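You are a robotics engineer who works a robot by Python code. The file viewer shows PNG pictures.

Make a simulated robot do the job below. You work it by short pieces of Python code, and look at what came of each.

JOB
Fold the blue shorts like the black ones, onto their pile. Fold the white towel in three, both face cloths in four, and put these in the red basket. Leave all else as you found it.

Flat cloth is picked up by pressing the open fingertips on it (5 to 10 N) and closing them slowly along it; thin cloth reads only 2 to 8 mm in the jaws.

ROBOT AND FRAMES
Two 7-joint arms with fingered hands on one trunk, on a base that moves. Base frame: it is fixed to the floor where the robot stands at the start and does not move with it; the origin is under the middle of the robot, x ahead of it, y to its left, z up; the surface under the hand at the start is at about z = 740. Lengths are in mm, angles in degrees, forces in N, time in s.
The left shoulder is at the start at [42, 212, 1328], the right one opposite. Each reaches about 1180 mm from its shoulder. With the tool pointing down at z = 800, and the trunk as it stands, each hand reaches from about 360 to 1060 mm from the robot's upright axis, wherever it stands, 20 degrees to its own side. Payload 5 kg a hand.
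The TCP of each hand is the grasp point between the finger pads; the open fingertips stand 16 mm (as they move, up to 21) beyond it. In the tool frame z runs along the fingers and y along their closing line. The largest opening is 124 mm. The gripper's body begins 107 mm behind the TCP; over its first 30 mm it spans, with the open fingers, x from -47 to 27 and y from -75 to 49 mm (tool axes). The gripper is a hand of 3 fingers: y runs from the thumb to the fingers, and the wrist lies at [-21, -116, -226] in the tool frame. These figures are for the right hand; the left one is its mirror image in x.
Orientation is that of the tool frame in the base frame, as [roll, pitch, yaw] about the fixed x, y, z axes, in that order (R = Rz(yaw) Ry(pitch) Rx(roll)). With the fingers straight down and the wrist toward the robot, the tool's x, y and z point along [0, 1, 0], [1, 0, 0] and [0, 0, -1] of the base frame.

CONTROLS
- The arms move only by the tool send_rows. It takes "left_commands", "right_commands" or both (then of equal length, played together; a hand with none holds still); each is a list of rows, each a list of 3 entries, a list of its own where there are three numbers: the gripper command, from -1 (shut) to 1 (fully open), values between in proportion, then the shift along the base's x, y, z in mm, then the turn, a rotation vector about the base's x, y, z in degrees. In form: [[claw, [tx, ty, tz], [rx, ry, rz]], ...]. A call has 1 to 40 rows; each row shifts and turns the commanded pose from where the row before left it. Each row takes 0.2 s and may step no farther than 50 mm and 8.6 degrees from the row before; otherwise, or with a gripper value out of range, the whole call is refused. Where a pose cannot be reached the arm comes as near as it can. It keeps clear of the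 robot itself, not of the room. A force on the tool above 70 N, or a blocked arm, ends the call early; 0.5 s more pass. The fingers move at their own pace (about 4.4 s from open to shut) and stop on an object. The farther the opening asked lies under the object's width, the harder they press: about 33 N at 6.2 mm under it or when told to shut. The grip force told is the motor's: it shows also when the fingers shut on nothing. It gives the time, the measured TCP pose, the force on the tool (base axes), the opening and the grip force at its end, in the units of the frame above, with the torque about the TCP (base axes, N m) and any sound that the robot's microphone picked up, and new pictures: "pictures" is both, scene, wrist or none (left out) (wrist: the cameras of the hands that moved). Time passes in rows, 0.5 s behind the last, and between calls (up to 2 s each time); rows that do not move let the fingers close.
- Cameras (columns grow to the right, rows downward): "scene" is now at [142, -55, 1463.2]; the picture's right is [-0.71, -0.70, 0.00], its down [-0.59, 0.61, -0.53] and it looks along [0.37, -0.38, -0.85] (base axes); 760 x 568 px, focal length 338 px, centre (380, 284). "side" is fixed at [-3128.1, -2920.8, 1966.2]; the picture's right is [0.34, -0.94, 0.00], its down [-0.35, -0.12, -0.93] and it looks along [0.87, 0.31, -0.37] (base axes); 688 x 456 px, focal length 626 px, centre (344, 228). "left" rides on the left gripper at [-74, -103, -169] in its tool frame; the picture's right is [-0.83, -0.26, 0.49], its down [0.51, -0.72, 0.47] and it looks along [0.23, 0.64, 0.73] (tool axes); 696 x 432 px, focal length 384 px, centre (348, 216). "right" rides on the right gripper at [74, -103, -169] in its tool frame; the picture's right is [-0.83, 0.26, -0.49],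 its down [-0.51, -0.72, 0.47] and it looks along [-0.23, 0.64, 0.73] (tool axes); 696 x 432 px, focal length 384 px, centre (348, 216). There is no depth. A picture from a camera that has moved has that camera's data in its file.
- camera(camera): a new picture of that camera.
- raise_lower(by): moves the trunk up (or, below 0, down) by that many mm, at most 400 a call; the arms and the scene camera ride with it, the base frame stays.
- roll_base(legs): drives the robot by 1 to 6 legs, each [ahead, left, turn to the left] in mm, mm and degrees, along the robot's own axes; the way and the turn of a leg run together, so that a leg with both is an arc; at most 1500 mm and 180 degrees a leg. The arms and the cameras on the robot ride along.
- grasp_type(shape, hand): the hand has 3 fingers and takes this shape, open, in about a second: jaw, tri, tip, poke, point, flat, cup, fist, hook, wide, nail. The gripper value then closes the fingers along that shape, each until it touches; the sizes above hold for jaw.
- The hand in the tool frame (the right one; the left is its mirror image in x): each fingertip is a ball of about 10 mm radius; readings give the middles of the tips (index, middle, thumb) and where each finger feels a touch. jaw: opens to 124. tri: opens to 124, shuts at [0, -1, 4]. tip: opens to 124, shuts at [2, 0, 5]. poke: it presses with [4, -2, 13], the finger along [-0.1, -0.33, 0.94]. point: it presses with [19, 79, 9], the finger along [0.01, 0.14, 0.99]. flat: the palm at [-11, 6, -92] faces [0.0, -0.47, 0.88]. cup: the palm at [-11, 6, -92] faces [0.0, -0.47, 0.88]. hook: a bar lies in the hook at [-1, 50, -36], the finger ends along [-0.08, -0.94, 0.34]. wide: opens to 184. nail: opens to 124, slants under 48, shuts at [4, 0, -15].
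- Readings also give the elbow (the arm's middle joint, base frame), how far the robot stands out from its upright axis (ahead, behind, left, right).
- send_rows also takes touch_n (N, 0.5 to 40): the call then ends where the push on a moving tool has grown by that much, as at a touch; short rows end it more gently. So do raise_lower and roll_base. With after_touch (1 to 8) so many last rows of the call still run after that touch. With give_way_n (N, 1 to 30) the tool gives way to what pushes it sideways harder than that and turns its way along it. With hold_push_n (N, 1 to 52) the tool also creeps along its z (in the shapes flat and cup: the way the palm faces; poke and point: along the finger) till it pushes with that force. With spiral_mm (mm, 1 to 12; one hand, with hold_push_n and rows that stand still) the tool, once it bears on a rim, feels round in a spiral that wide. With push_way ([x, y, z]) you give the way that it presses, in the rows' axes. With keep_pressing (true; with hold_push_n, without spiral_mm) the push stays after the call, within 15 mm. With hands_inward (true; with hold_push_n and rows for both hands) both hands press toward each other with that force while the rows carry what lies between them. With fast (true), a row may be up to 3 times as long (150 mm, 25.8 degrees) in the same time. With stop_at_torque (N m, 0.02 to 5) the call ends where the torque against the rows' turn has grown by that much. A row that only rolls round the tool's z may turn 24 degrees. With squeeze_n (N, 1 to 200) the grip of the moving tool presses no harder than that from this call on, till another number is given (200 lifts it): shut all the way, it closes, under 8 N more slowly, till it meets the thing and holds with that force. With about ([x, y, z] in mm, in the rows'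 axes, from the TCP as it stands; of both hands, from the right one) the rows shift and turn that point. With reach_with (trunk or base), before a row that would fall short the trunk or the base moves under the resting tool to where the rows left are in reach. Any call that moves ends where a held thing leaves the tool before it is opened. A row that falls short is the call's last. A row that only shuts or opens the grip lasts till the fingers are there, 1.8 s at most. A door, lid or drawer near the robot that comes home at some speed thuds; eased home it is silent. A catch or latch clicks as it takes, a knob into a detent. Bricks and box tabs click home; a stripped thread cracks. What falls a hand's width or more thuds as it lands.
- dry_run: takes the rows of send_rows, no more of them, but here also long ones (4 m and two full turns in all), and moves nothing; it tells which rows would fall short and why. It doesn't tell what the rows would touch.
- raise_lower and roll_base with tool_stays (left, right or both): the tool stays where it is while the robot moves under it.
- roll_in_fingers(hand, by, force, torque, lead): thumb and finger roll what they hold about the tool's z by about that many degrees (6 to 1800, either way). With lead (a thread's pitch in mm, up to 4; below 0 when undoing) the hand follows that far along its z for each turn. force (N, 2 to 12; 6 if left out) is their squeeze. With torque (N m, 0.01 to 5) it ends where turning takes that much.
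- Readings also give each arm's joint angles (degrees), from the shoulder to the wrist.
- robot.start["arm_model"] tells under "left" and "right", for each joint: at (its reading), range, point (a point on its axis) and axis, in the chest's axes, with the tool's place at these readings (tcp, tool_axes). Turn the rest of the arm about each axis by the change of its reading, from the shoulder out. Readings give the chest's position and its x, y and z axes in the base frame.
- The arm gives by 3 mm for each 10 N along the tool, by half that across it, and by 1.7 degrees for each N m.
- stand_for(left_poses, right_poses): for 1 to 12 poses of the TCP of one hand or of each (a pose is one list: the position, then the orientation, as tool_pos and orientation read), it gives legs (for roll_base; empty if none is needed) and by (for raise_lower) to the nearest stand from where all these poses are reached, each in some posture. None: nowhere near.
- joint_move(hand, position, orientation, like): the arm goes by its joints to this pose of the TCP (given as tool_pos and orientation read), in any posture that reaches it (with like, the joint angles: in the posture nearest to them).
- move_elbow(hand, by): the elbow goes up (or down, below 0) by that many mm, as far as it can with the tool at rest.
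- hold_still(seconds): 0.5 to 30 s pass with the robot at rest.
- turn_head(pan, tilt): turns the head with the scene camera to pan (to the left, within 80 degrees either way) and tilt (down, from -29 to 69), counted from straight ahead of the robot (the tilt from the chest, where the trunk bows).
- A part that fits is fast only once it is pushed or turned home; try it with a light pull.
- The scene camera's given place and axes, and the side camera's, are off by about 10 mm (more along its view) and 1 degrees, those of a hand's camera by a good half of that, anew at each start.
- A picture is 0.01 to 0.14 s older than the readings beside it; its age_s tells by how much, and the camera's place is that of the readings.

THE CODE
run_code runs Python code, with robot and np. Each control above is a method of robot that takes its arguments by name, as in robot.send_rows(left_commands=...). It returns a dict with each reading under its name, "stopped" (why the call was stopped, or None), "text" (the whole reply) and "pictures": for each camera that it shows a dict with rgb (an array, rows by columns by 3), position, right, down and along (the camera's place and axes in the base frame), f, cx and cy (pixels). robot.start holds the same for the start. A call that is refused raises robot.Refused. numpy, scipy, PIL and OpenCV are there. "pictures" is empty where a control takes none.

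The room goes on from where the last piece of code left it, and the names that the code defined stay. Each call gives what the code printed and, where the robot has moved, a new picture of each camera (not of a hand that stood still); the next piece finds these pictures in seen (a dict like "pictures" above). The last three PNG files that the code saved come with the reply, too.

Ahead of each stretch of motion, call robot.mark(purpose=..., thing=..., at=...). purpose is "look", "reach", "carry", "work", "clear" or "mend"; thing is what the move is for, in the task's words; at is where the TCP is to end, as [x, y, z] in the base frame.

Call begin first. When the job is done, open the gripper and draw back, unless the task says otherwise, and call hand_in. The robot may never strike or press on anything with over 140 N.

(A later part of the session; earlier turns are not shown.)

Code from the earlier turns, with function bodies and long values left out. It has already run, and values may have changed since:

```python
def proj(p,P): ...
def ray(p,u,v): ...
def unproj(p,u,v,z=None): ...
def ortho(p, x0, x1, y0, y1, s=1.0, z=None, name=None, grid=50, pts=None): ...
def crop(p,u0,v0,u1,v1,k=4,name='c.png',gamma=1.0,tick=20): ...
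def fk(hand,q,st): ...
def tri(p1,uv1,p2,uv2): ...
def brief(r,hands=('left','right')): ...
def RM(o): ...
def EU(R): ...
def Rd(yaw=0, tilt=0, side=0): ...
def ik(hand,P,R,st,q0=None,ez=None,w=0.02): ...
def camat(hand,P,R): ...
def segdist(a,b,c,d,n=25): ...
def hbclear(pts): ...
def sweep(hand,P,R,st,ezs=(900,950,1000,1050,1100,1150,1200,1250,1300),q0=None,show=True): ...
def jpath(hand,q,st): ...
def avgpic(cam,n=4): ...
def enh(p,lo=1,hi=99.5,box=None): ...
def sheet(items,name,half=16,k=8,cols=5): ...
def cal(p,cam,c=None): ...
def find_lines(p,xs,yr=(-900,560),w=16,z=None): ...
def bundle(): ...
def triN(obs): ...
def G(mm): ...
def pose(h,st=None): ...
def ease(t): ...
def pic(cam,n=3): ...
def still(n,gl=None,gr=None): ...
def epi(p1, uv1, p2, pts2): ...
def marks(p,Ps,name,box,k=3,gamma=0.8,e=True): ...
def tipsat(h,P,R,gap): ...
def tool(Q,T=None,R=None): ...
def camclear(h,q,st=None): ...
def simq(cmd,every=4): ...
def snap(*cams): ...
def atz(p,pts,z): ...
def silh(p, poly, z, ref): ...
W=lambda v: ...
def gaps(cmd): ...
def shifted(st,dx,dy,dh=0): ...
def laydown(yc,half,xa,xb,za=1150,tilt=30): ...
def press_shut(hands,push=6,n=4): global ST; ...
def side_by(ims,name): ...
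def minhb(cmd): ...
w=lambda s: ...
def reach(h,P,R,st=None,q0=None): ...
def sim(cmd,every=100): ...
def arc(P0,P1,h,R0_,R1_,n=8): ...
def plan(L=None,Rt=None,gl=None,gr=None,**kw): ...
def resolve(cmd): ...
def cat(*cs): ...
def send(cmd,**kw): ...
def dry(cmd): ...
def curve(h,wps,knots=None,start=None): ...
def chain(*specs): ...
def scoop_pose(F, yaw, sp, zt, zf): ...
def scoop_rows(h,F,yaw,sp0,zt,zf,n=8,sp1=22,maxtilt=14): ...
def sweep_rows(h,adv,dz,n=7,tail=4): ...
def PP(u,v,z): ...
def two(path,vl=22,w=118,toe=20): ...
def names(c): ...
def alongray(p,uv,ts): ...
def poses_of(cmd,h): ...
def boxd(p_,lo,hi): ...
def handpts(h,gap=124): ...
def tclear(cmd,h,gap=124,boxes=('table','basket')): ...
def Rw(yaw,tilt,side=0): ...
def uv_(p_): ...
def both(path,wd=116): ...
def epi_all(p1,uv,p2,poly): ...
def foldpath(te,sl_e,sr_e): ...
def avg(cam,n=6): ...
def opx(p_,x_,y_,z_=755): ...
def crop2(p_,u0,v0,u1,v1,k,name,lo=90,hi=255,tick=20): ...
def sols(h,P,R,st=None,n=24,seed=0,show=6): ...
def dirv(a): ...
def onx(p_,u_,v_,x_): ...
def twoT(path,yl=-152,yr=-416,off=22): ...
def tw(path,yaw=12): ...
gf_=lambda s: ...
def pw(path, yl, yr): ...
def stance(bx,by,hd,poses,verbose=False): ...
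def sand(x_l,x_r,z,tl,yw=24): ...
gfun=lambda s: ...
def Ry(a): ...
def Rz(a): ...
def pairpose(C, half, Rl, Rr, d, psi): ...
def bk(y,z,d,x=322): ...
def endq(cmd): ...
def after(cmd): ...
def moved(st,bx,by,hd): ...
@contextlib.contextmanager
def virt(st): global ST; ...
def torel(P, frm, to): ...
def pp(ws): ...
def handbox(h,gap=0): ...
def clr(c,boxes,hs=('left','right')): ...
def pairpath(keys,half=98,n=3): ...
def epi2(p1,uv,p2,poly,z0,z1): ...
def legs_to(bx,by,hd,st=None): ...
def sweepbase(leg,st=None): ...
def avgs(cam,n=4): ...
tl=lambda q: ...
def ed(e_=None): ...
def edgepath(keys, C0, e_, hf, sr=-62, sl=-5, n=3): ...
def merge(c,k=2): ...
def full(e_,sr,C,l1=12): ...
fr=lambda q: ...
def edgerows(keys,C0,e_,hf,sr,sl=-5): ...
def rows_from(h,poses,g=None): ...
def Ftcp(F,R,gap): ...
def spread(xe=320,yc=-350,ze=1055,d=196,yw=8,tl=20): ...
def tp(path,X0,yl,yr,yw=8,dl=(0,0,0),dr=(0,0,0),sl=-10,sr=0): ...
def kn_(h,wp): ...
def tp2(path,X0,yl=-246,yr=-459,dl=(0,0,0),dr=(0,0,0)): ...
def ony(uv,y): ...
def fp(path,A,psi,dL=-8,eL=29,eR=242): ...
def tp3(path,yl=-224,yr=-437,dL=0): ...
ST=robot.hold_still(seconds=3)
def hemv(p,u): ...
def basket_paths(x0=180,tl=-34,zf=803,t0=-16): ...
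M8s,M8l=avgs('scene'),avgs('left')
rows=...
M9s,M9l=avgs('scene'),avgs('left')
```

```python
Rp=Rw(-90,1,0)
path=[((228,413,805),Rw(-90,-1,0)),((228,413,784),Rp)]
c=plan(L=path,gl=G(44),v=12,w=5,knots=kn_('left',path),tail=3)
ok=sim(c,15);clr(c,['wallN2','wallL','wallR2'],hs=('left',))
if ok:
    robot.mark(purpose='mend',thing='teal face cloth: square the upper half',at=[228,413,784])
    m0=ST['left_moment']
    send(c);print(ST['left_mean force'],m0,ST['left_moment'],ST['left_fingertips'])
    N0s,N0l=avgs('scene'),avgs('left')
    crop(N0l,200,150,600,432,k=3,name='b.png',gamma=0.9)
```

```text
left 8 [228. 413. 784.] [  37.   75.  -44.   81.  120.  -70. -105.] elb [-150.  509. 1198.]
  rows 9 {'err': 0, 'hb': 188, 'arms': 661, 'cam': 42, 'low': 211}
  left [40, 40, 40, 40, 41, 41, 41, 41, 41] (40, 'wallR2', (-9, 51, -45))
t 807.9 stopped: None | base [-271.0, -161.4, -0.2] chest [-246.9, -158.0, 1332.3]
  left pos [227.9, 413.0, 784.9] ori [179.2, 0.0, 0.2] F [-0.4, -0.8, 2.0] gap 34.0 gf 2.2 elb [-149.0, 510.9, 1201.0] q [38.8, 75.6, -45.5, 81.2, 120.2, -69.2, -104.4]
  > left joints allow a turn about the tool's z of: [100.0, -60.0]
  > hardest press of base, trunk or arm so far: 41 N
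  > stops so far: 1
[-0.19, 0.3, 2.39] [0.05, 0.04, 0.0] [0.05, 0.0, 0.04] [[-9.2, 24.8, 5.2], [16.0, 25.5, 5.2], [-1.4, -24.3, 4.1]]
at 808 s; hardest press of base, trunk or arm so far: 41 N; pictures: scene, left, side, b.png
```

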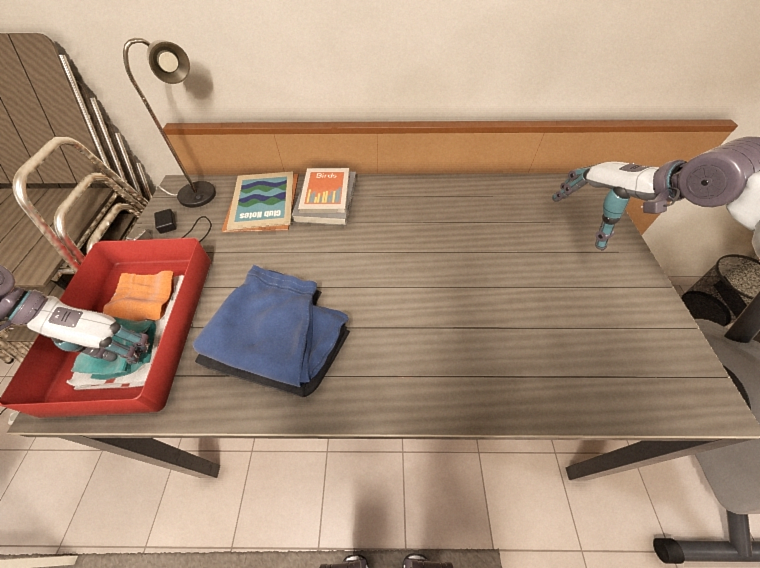

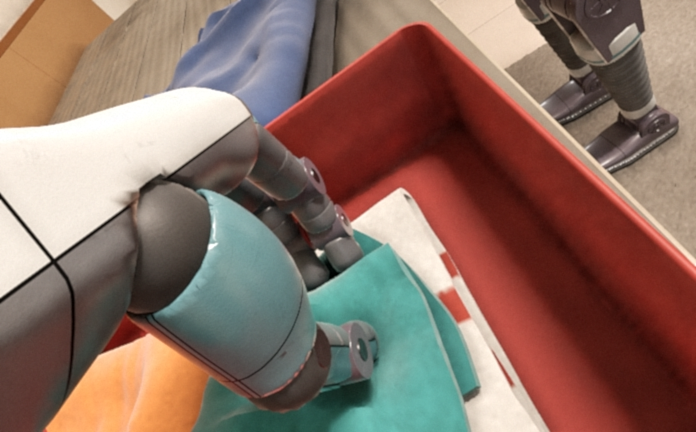

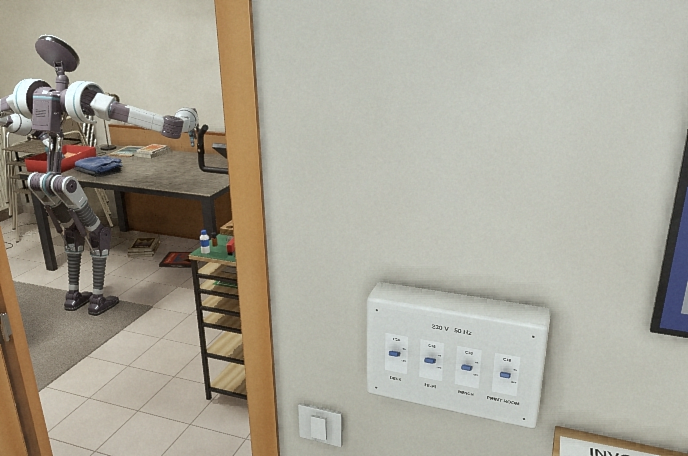

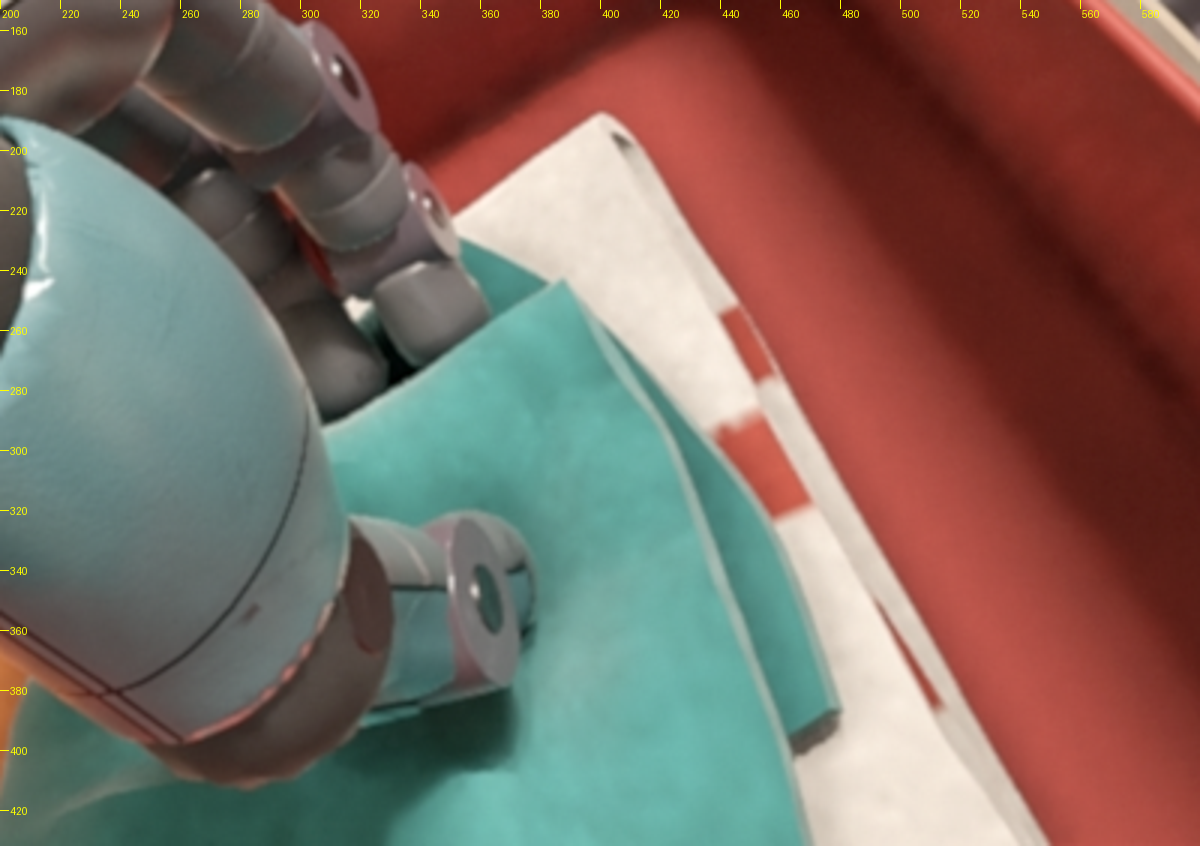

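```python
robot.mark(purpose='mend',thing='teal face cloth: square the upper half',at=[228,424,784])
rows=[[G(g),[0,2.0,0],[0,0,0]] for g in (28,22,16,10,4)]+[[-1,[0,1,0],[0,0,0]]]+[[-1,[0,0,0],[0,0,0]]]*3
send({'left_commands':rows});print(ST['left_mean force'],ST['left_fingertips'])
N1s,N1l=avgs('scene'),avgs('left')
crop(N1s,50,280,190,400,k=8,name='a.png',gamma=1.1,tick=10)
crop(N1l,200,150,600,432,k=3,name='b.png',gamma=0.9)
```

```text
t 810.3 stopped: None | base [-271.0, -161.4, -0.2] chest [-246.7, -157.8, 1332.3]
  left pos [228.1, 424.1, 784.8] ori [179.1, 0.0, 0.2] F [0.9, -0.8, 1.0] gap 5.5 gf 32.6 elb [-149.0, 510.1, 1200.0] q [38.8, 75.5, -45.1, 79.7, 120.5, -70.2, -105.6]
  > left joints allow a turn about the tool's z of: [100.0, -60.0]
  > hardest press of base, trunk or arm so far: 41 N
  > stops so far: 1
[0.27, -1.06, 0.87] [[-10.9, 12.2, 4.2], [16.3, 10.2, 4.3], [-4.2, -8.6, 1.6]]
at 810 s; hardest press of base, trunk or arm so far: 41 N; pictures: scene, left, side, a.png, b.png
```

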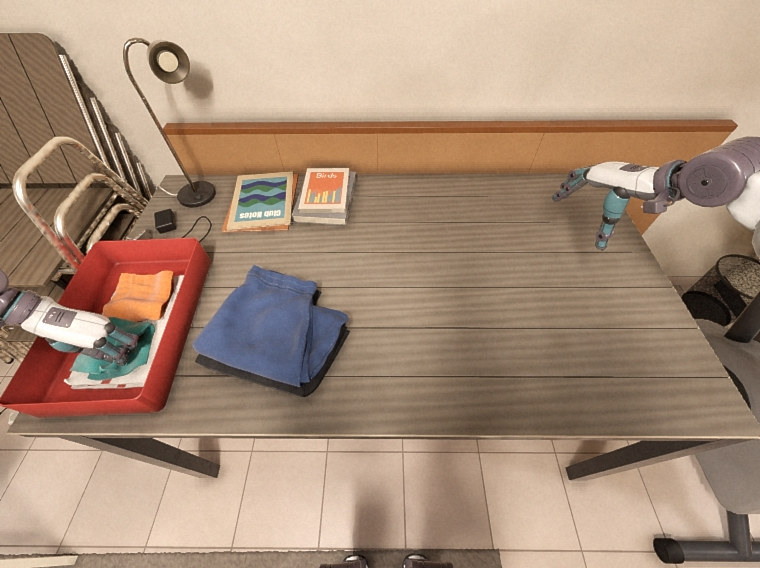

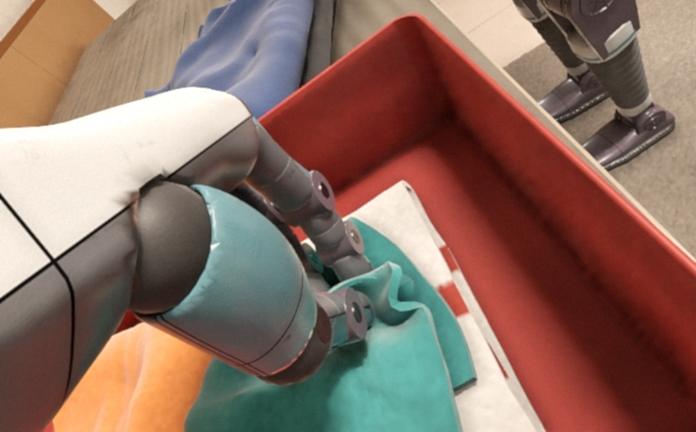

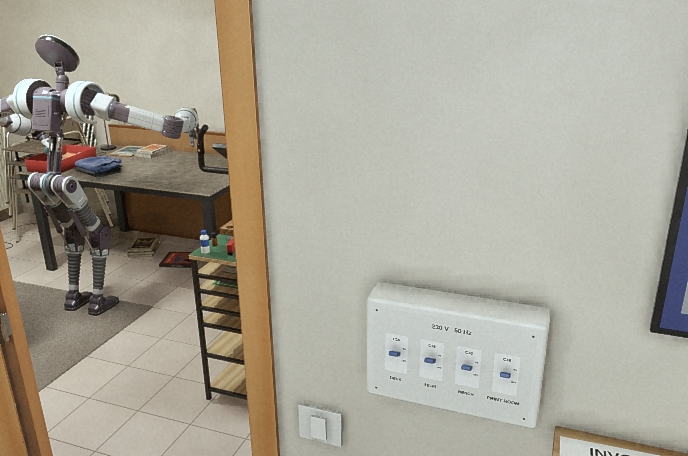

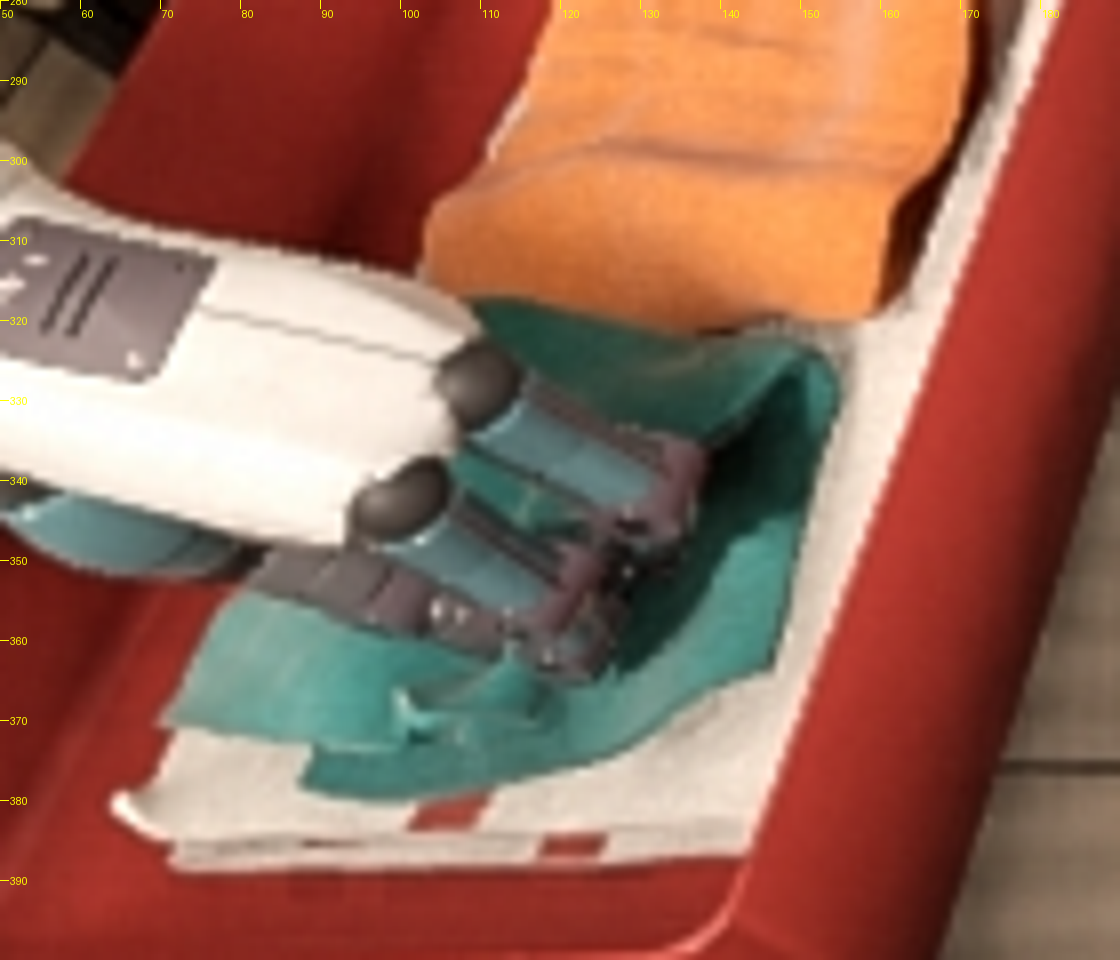

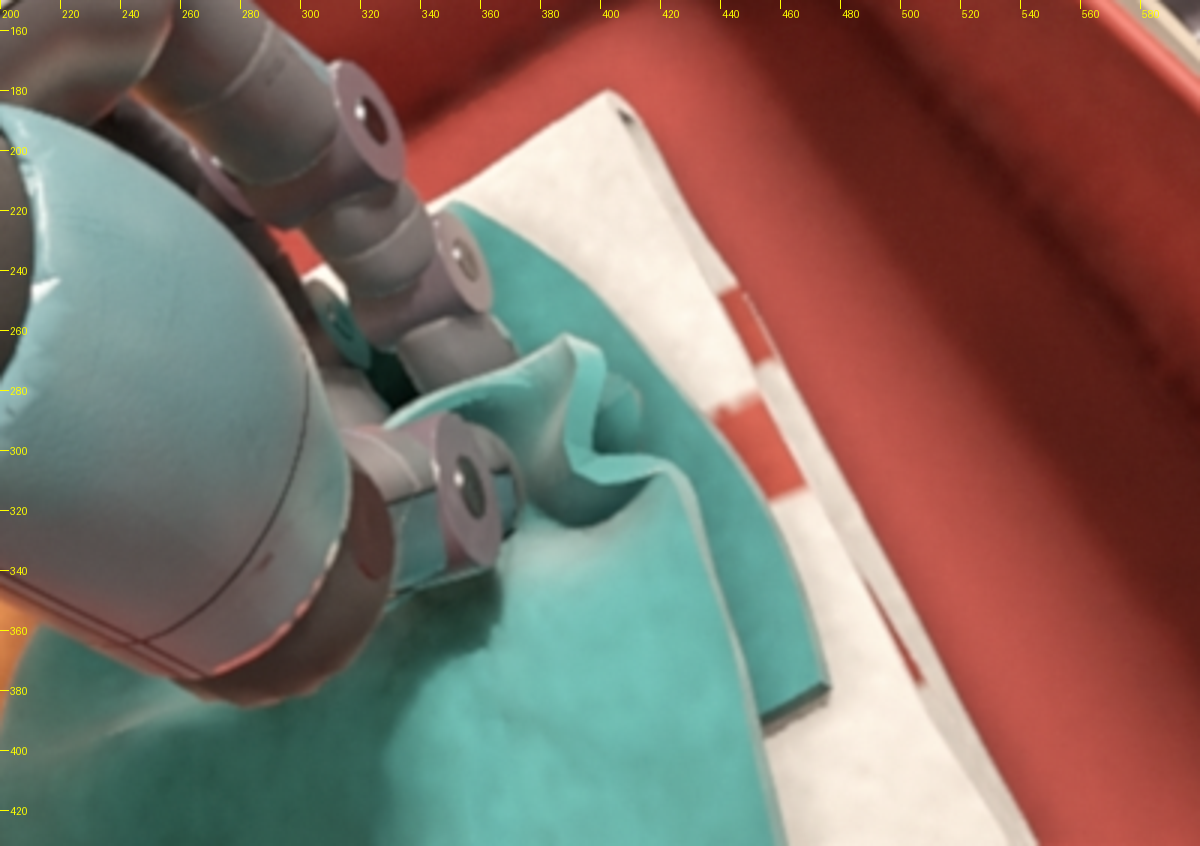

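```python
path=[((228,421,800),Rw(-89,1,0)),((226,406,806),Rw(-84,2,0)),((225,392,800),Rw(-79,3,0))]
c=plan(L=path,v=7,w=4,knots=kn_('left',path),tail=2)
ok=sim(c,15);clr(c,['wallN2','wallL','wallR2'],hs=('left',))
if ok:
    robot.mark(purpose='mend',thing='teal face cloth: square the upper half',at=[225,392,800])
    send(c);print(ST['left_mean force'],ST['left_fingertips'])
    N2s,N2l=avgs('scene'),avgs('left')
    crop(N2s,50,280,190,400,k=8,name='a.png',gamma=1.1,tick=10)
    crop(N2l,200,150,600,432,k=3,name='b.png',gamma=0.9)
    side_by([ortho(N1s,150,370,320,560,3,z=768,name='c.png',grid=20),ortho(N2s,150,370,320,560,3,z=768,name='c.png',grid=20)],'c.png')
```

```text
left 11 [225. 392. 800.] [ 35.  80. -45.  87. 127. -59. -97.] elb [-168.  520. 1230.]
  rows 12 {'err': 0, 'hb': 188, 'arms': 662, 'cam': 45, 'low': 215}
  left [68, 67, 65, 61, 56, 50, 46, 41, 38, 37, 37, 37] (37, 'wallR2', (-9, 36, -45))
t 812.8 stopped: None | base [-271.0, -161.4, -0.2] chest [-246.6, -157.6, 1332.3]
  left pos [225.8, 392.5, 799.7] ori [176.7, 0.1, 10.6] F [0.4, -0.1, -0.4] gap 1.9 gf 32.8 elb [-168.0, 519.8, 1225.9] q [34.2, 79.5, -44.0, 86.6, 126.7, -59.9, -97.9]
  > left joints allow a turn about the tool's z of: [110.0, -50.0]
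  > hardest press of base, trunk or arm so far: 41 N
  > stops so far: 1
[0.39, 0.0, -0.37] [[-3.7, 12.5, 3.8], [15.3, 7.2, 3.9], [1.1, -7.6, 2.1]]
at 813 s; hardest press of base, trunk or arm so far: 41 N; pictures: scene, left, side, a.png, b.png, c.png
```

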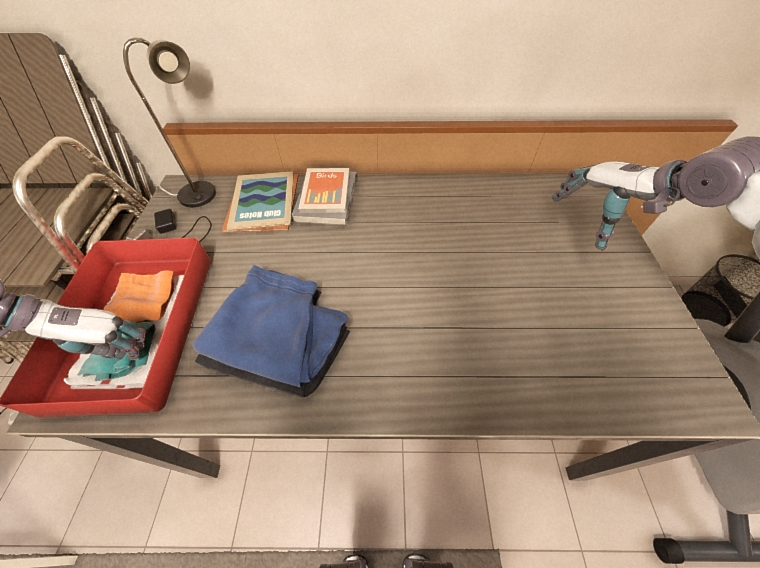

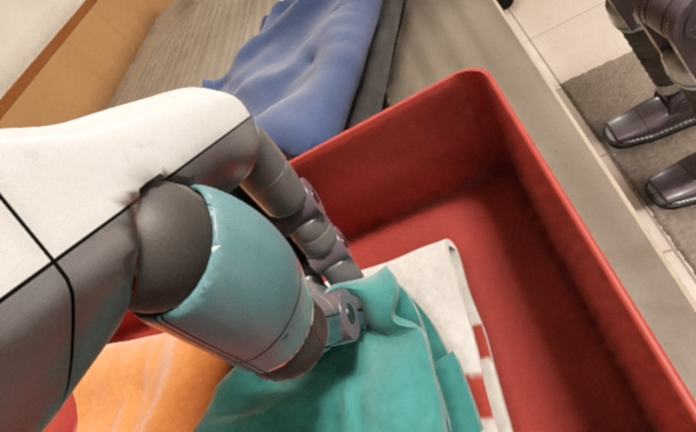

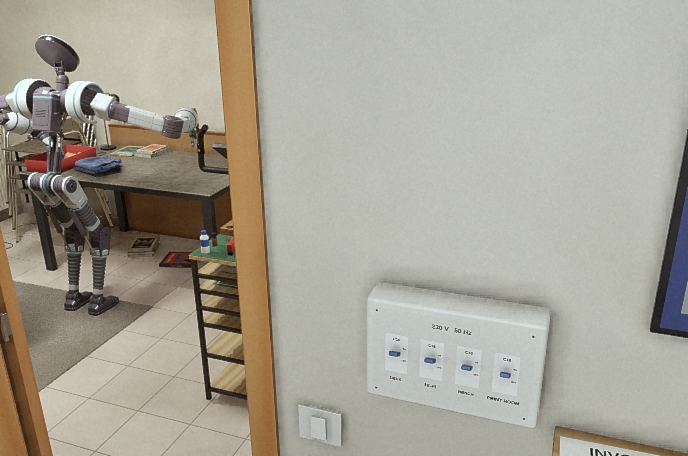

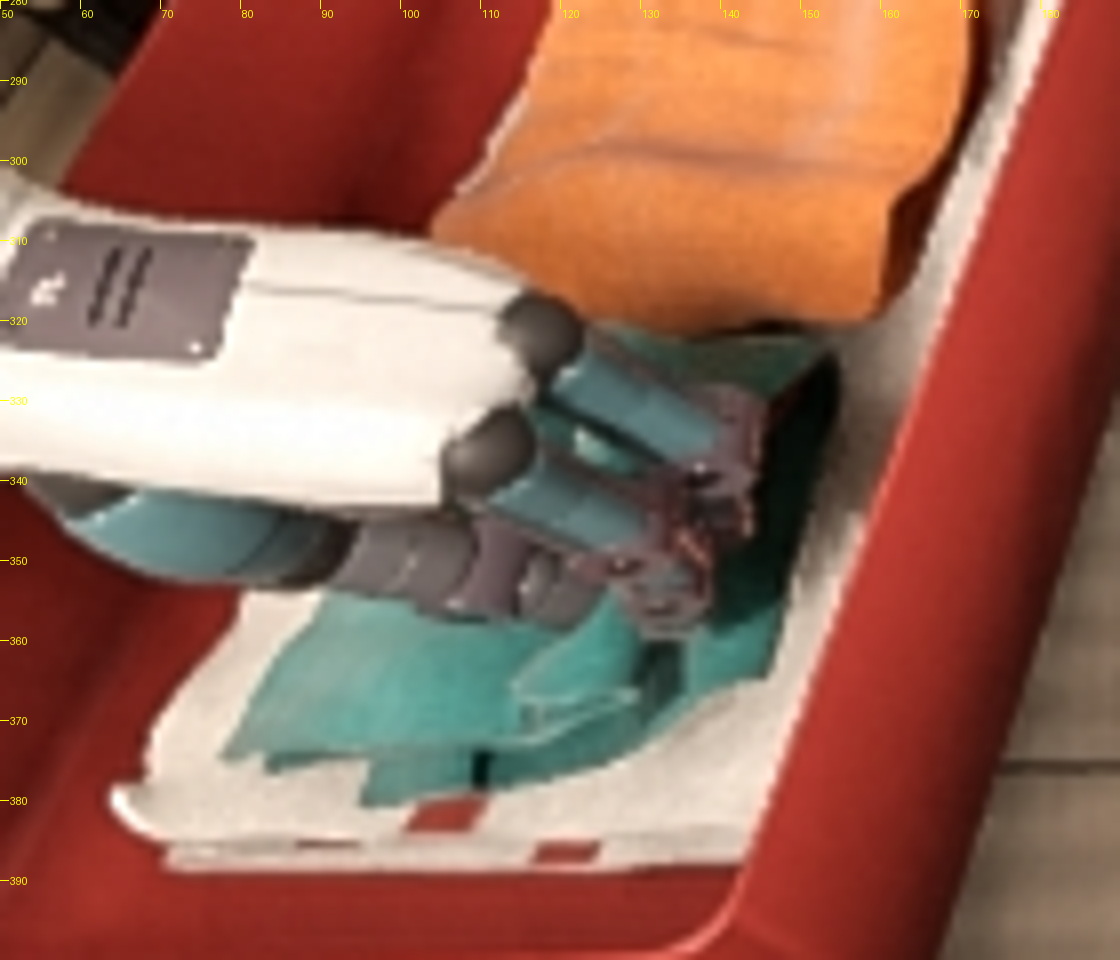

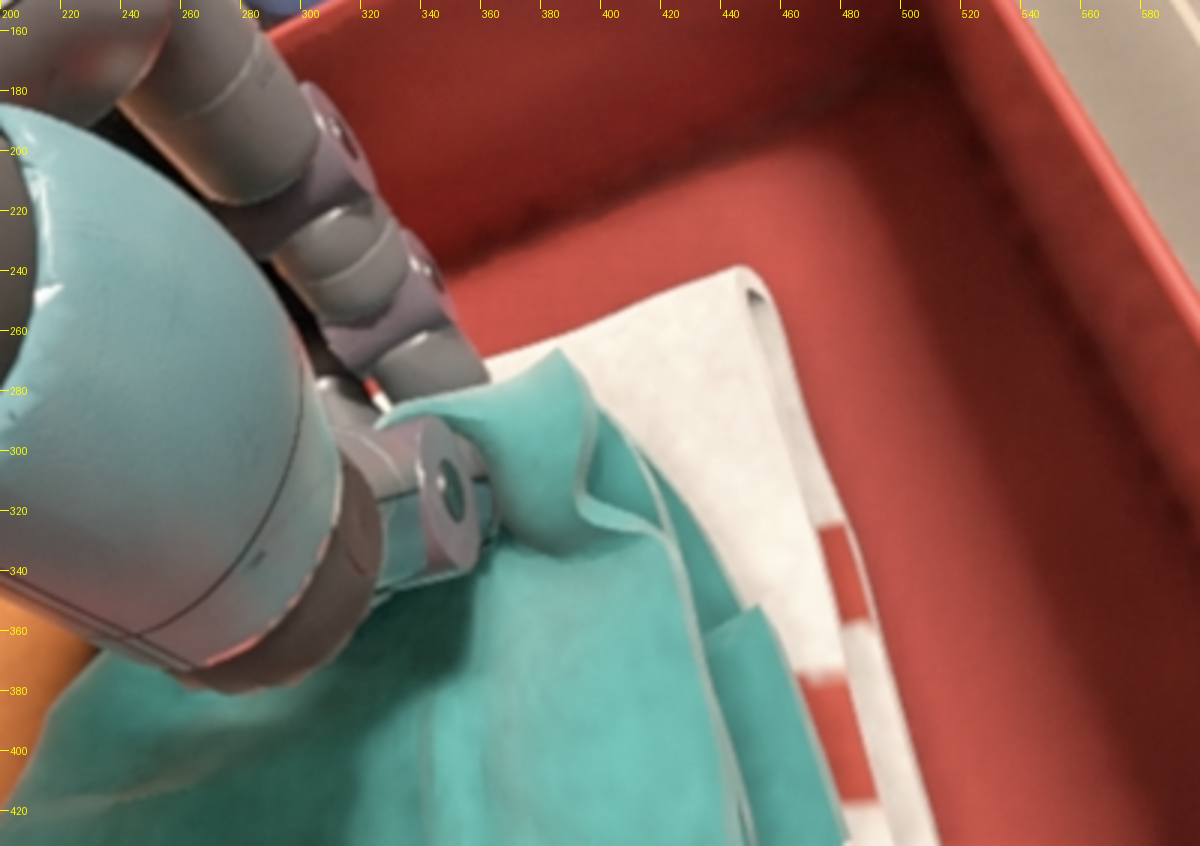

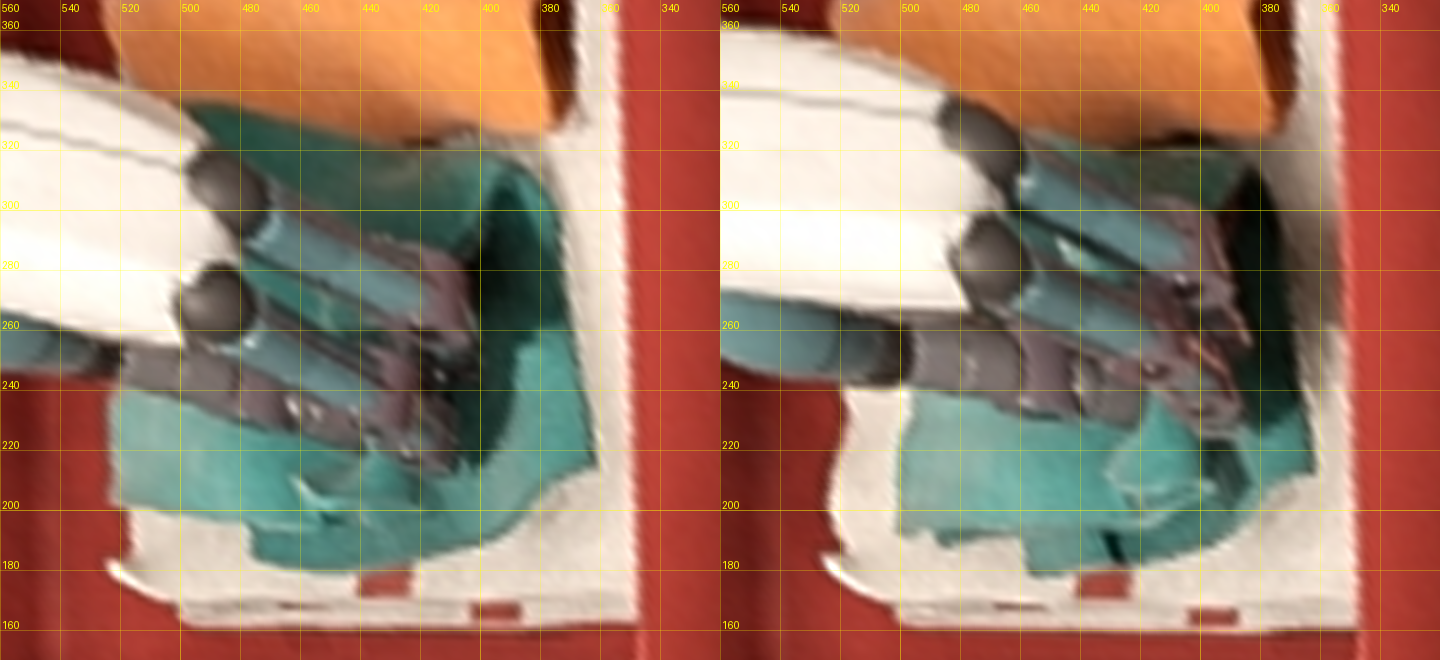

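```python
path=[((227,394,830),Rw(-79,3,0))]
c=plan(L=path,v=8,w=4,tail=2)
robot.mark(purpose='mend',thing='teal face cloth: square the upper half',at=[227,394,830])
send(c);print(ST['left_mean force'],ST['left_fingertips'])
N3s,N3l=avgs('scene'),avgs('left')
crop(N3s,50,280,190,400,k=8,name='a.png',gamma=1.0,tick=10)
crop(N3l,200,150,600,432,k=3,name='b.png',gamma=0.9)
side_by([ortho(N2s,150,370,320,560,3,z=768,name='c.png',grid=20),ortho(N3s,150,370,320,560,3,z=768,name='c.png',grid=20)],'c.png')
```

```text
t 814.5 stopped: None | base [-271.0, -161.4, -0.2] chest [-246.6, -157.5, 1332.3]
  left pos [225.9, 393.1, 829.3] ori [176.7, 0.1, 11.0] F [0.2, -0.2, -0.6] gap 1.9 gf 32.4 elb [-173.1, 524.0, 1247.2] q [34.2, 82.1, -42.9, 89.1, 127.7, -60.1, -96.1]
  > left joints allow a turn about the tool's z of: [110.0, -50.0]
  > hardest press of base, trunk or arm so far: 41 N
  > stops so far: 1
[0.17, -0.23, -0.58] [[-3.7, 12.5, 3.8], [15.3, 7.2, 3.9], [1.1, -7.6, 2.1]]
at 815 s; hardest press of base, trunk or arm so far: 41 N; pictures: scene, left, side, a.png, b.png, c.png
```

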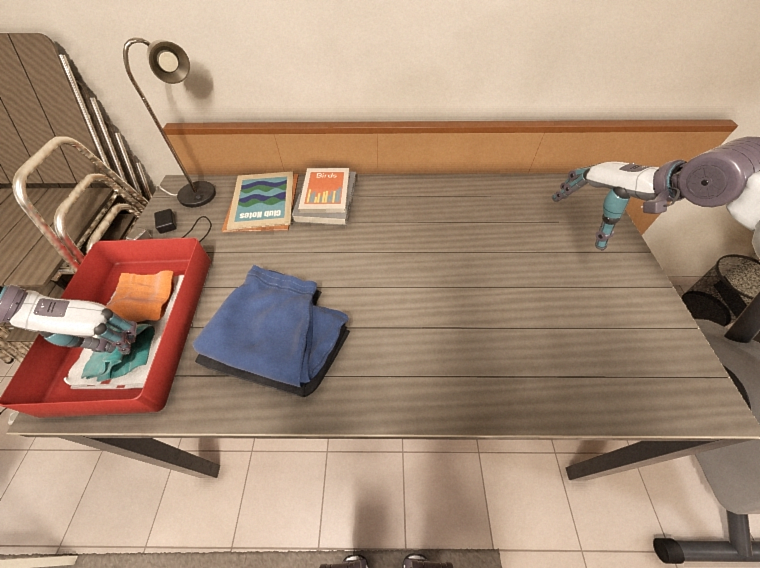

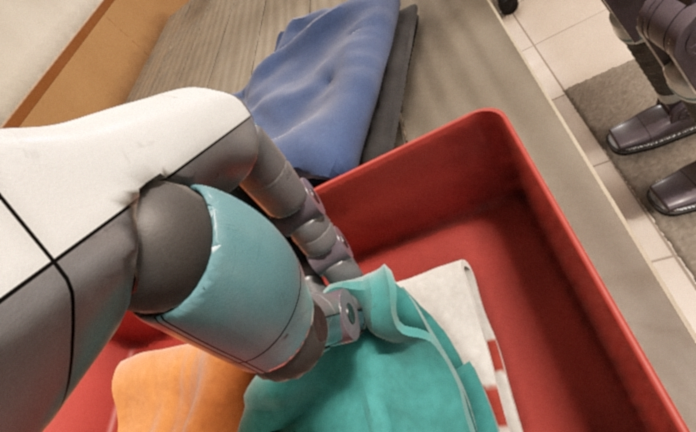

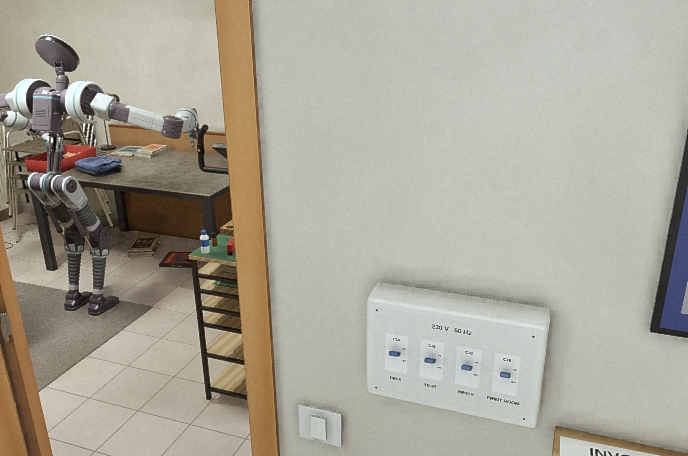

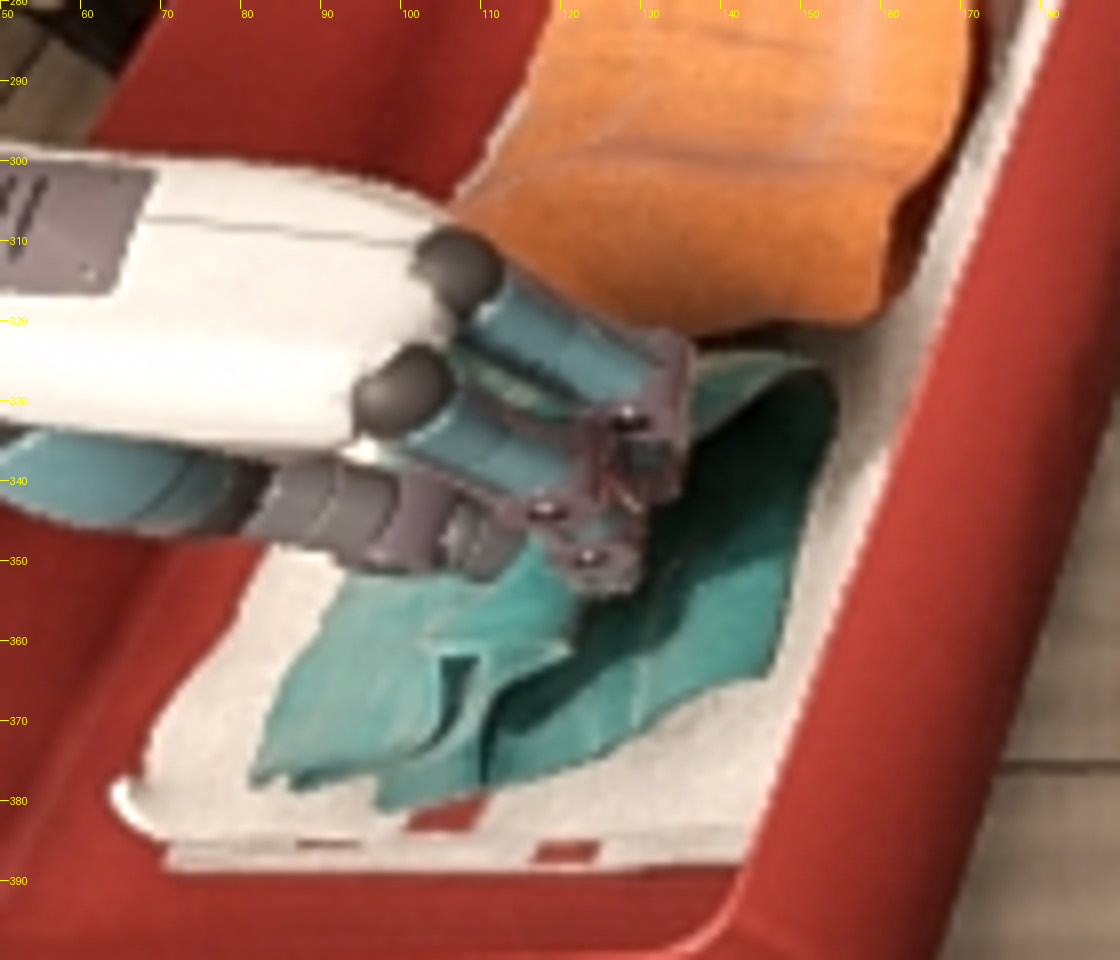

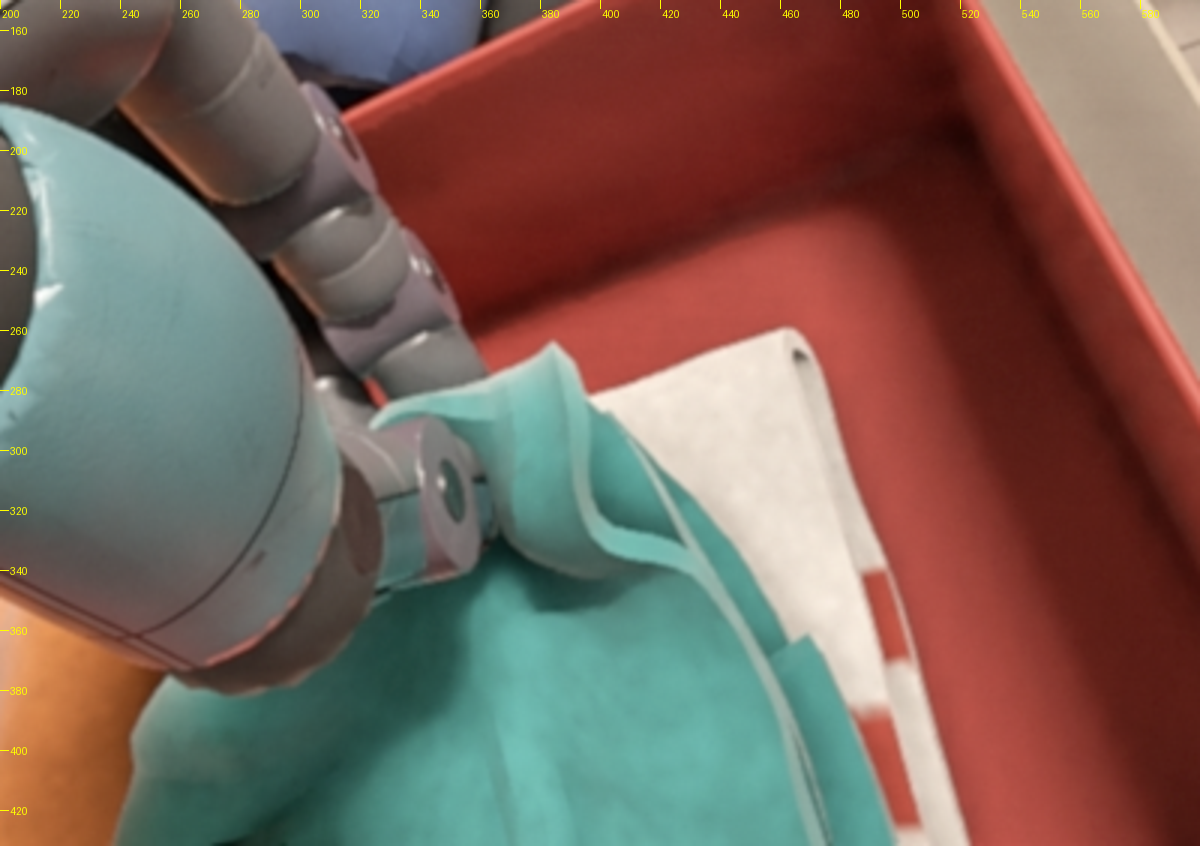

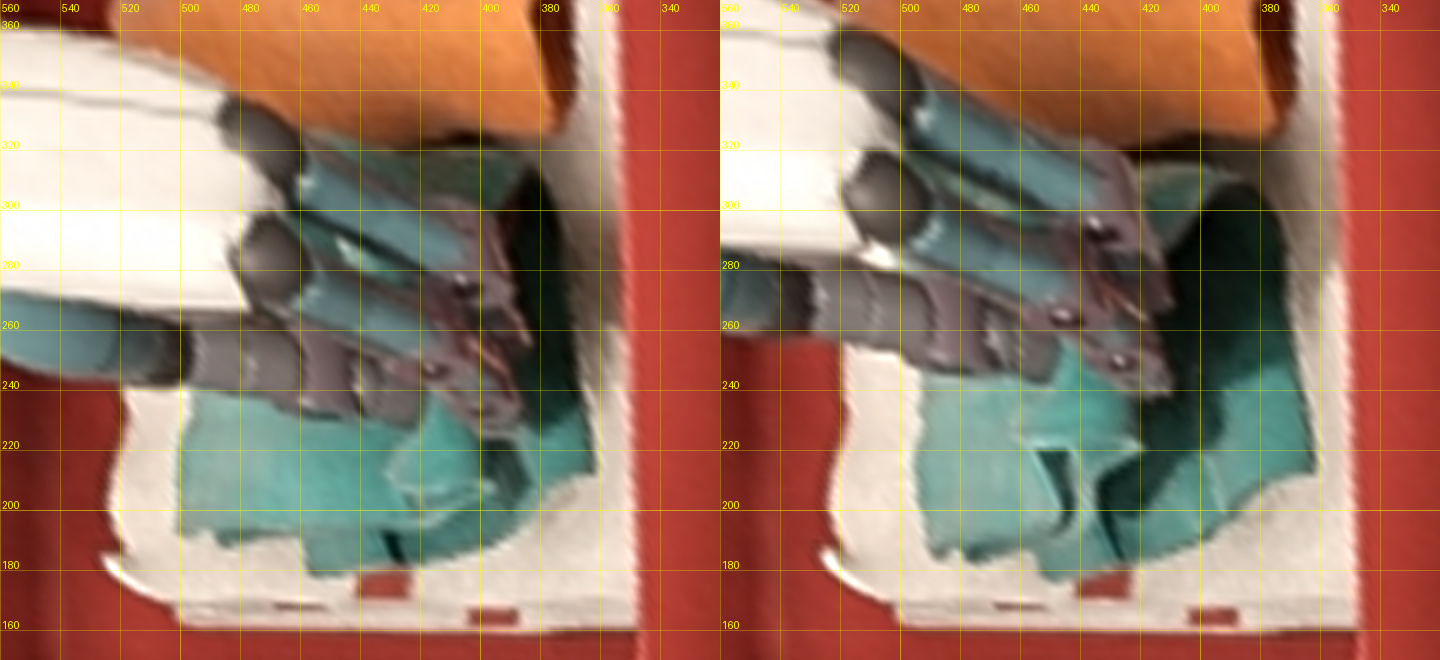

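```python
path=[((230,406,846),Rw(-80,1,0)),((236,426,860),Rw(-82,-3,0))]
c=plan(L=path,v=9,w=4,tail=2,knots=kn_('left',path))
robot.mark(purpose='mend',thing='teal face cloth: square the upper half',at=[236,426,860])
send(c);print(ST['left_mean force'],ST['left_fingertips'])
N4s,N4l=avgs('scene'),avgs('left')
crop(N4s,50,280,190,400,k=8,name='a.png',gamma=0.9,tick=10)
crop(N4l,200,150,600,432,k=3,name='b.png',gamma=0.9)
side_by([ortho(N3s,150,370,320,560,3,z=768,name='c.png',grid=20),ortho(N4s,150,370,320,560,3,z=768,name='c.png',grid=20)],'c.png')
```

```text
t 816.6 stopped: None | base [-271.0, -161.4, -0.2] chest [-246.6, -157.6, 1332.3]
  left pos [236.6, 426.6, 860.9] ori [-176.8, -0.3, 8.2] F [0.2, -0.3, -1.1] gap 1.9 gf 33.4 elb [-170.1, 525.1, 1256.2] q [38.1, 82.7, -41.7, 88.7, 119.7, -65.5, -92.4]
  > left joints allow a turn about the tool's z of: [110.0, -50.0]
  > hardest press of base, trunk or arm so far: 41 N
  > stops so far: 1
[0.05, -0.38, -0.91] [[-3.7, 12.5, 3.8], [15.3, 7.2, 3.9], [1.1, -7.6, 2.1]]
at 817 s; hardest press of base, trunk or arm so far: 41 N; pictures: scene, left, side, a.png, b.png, c.png
```

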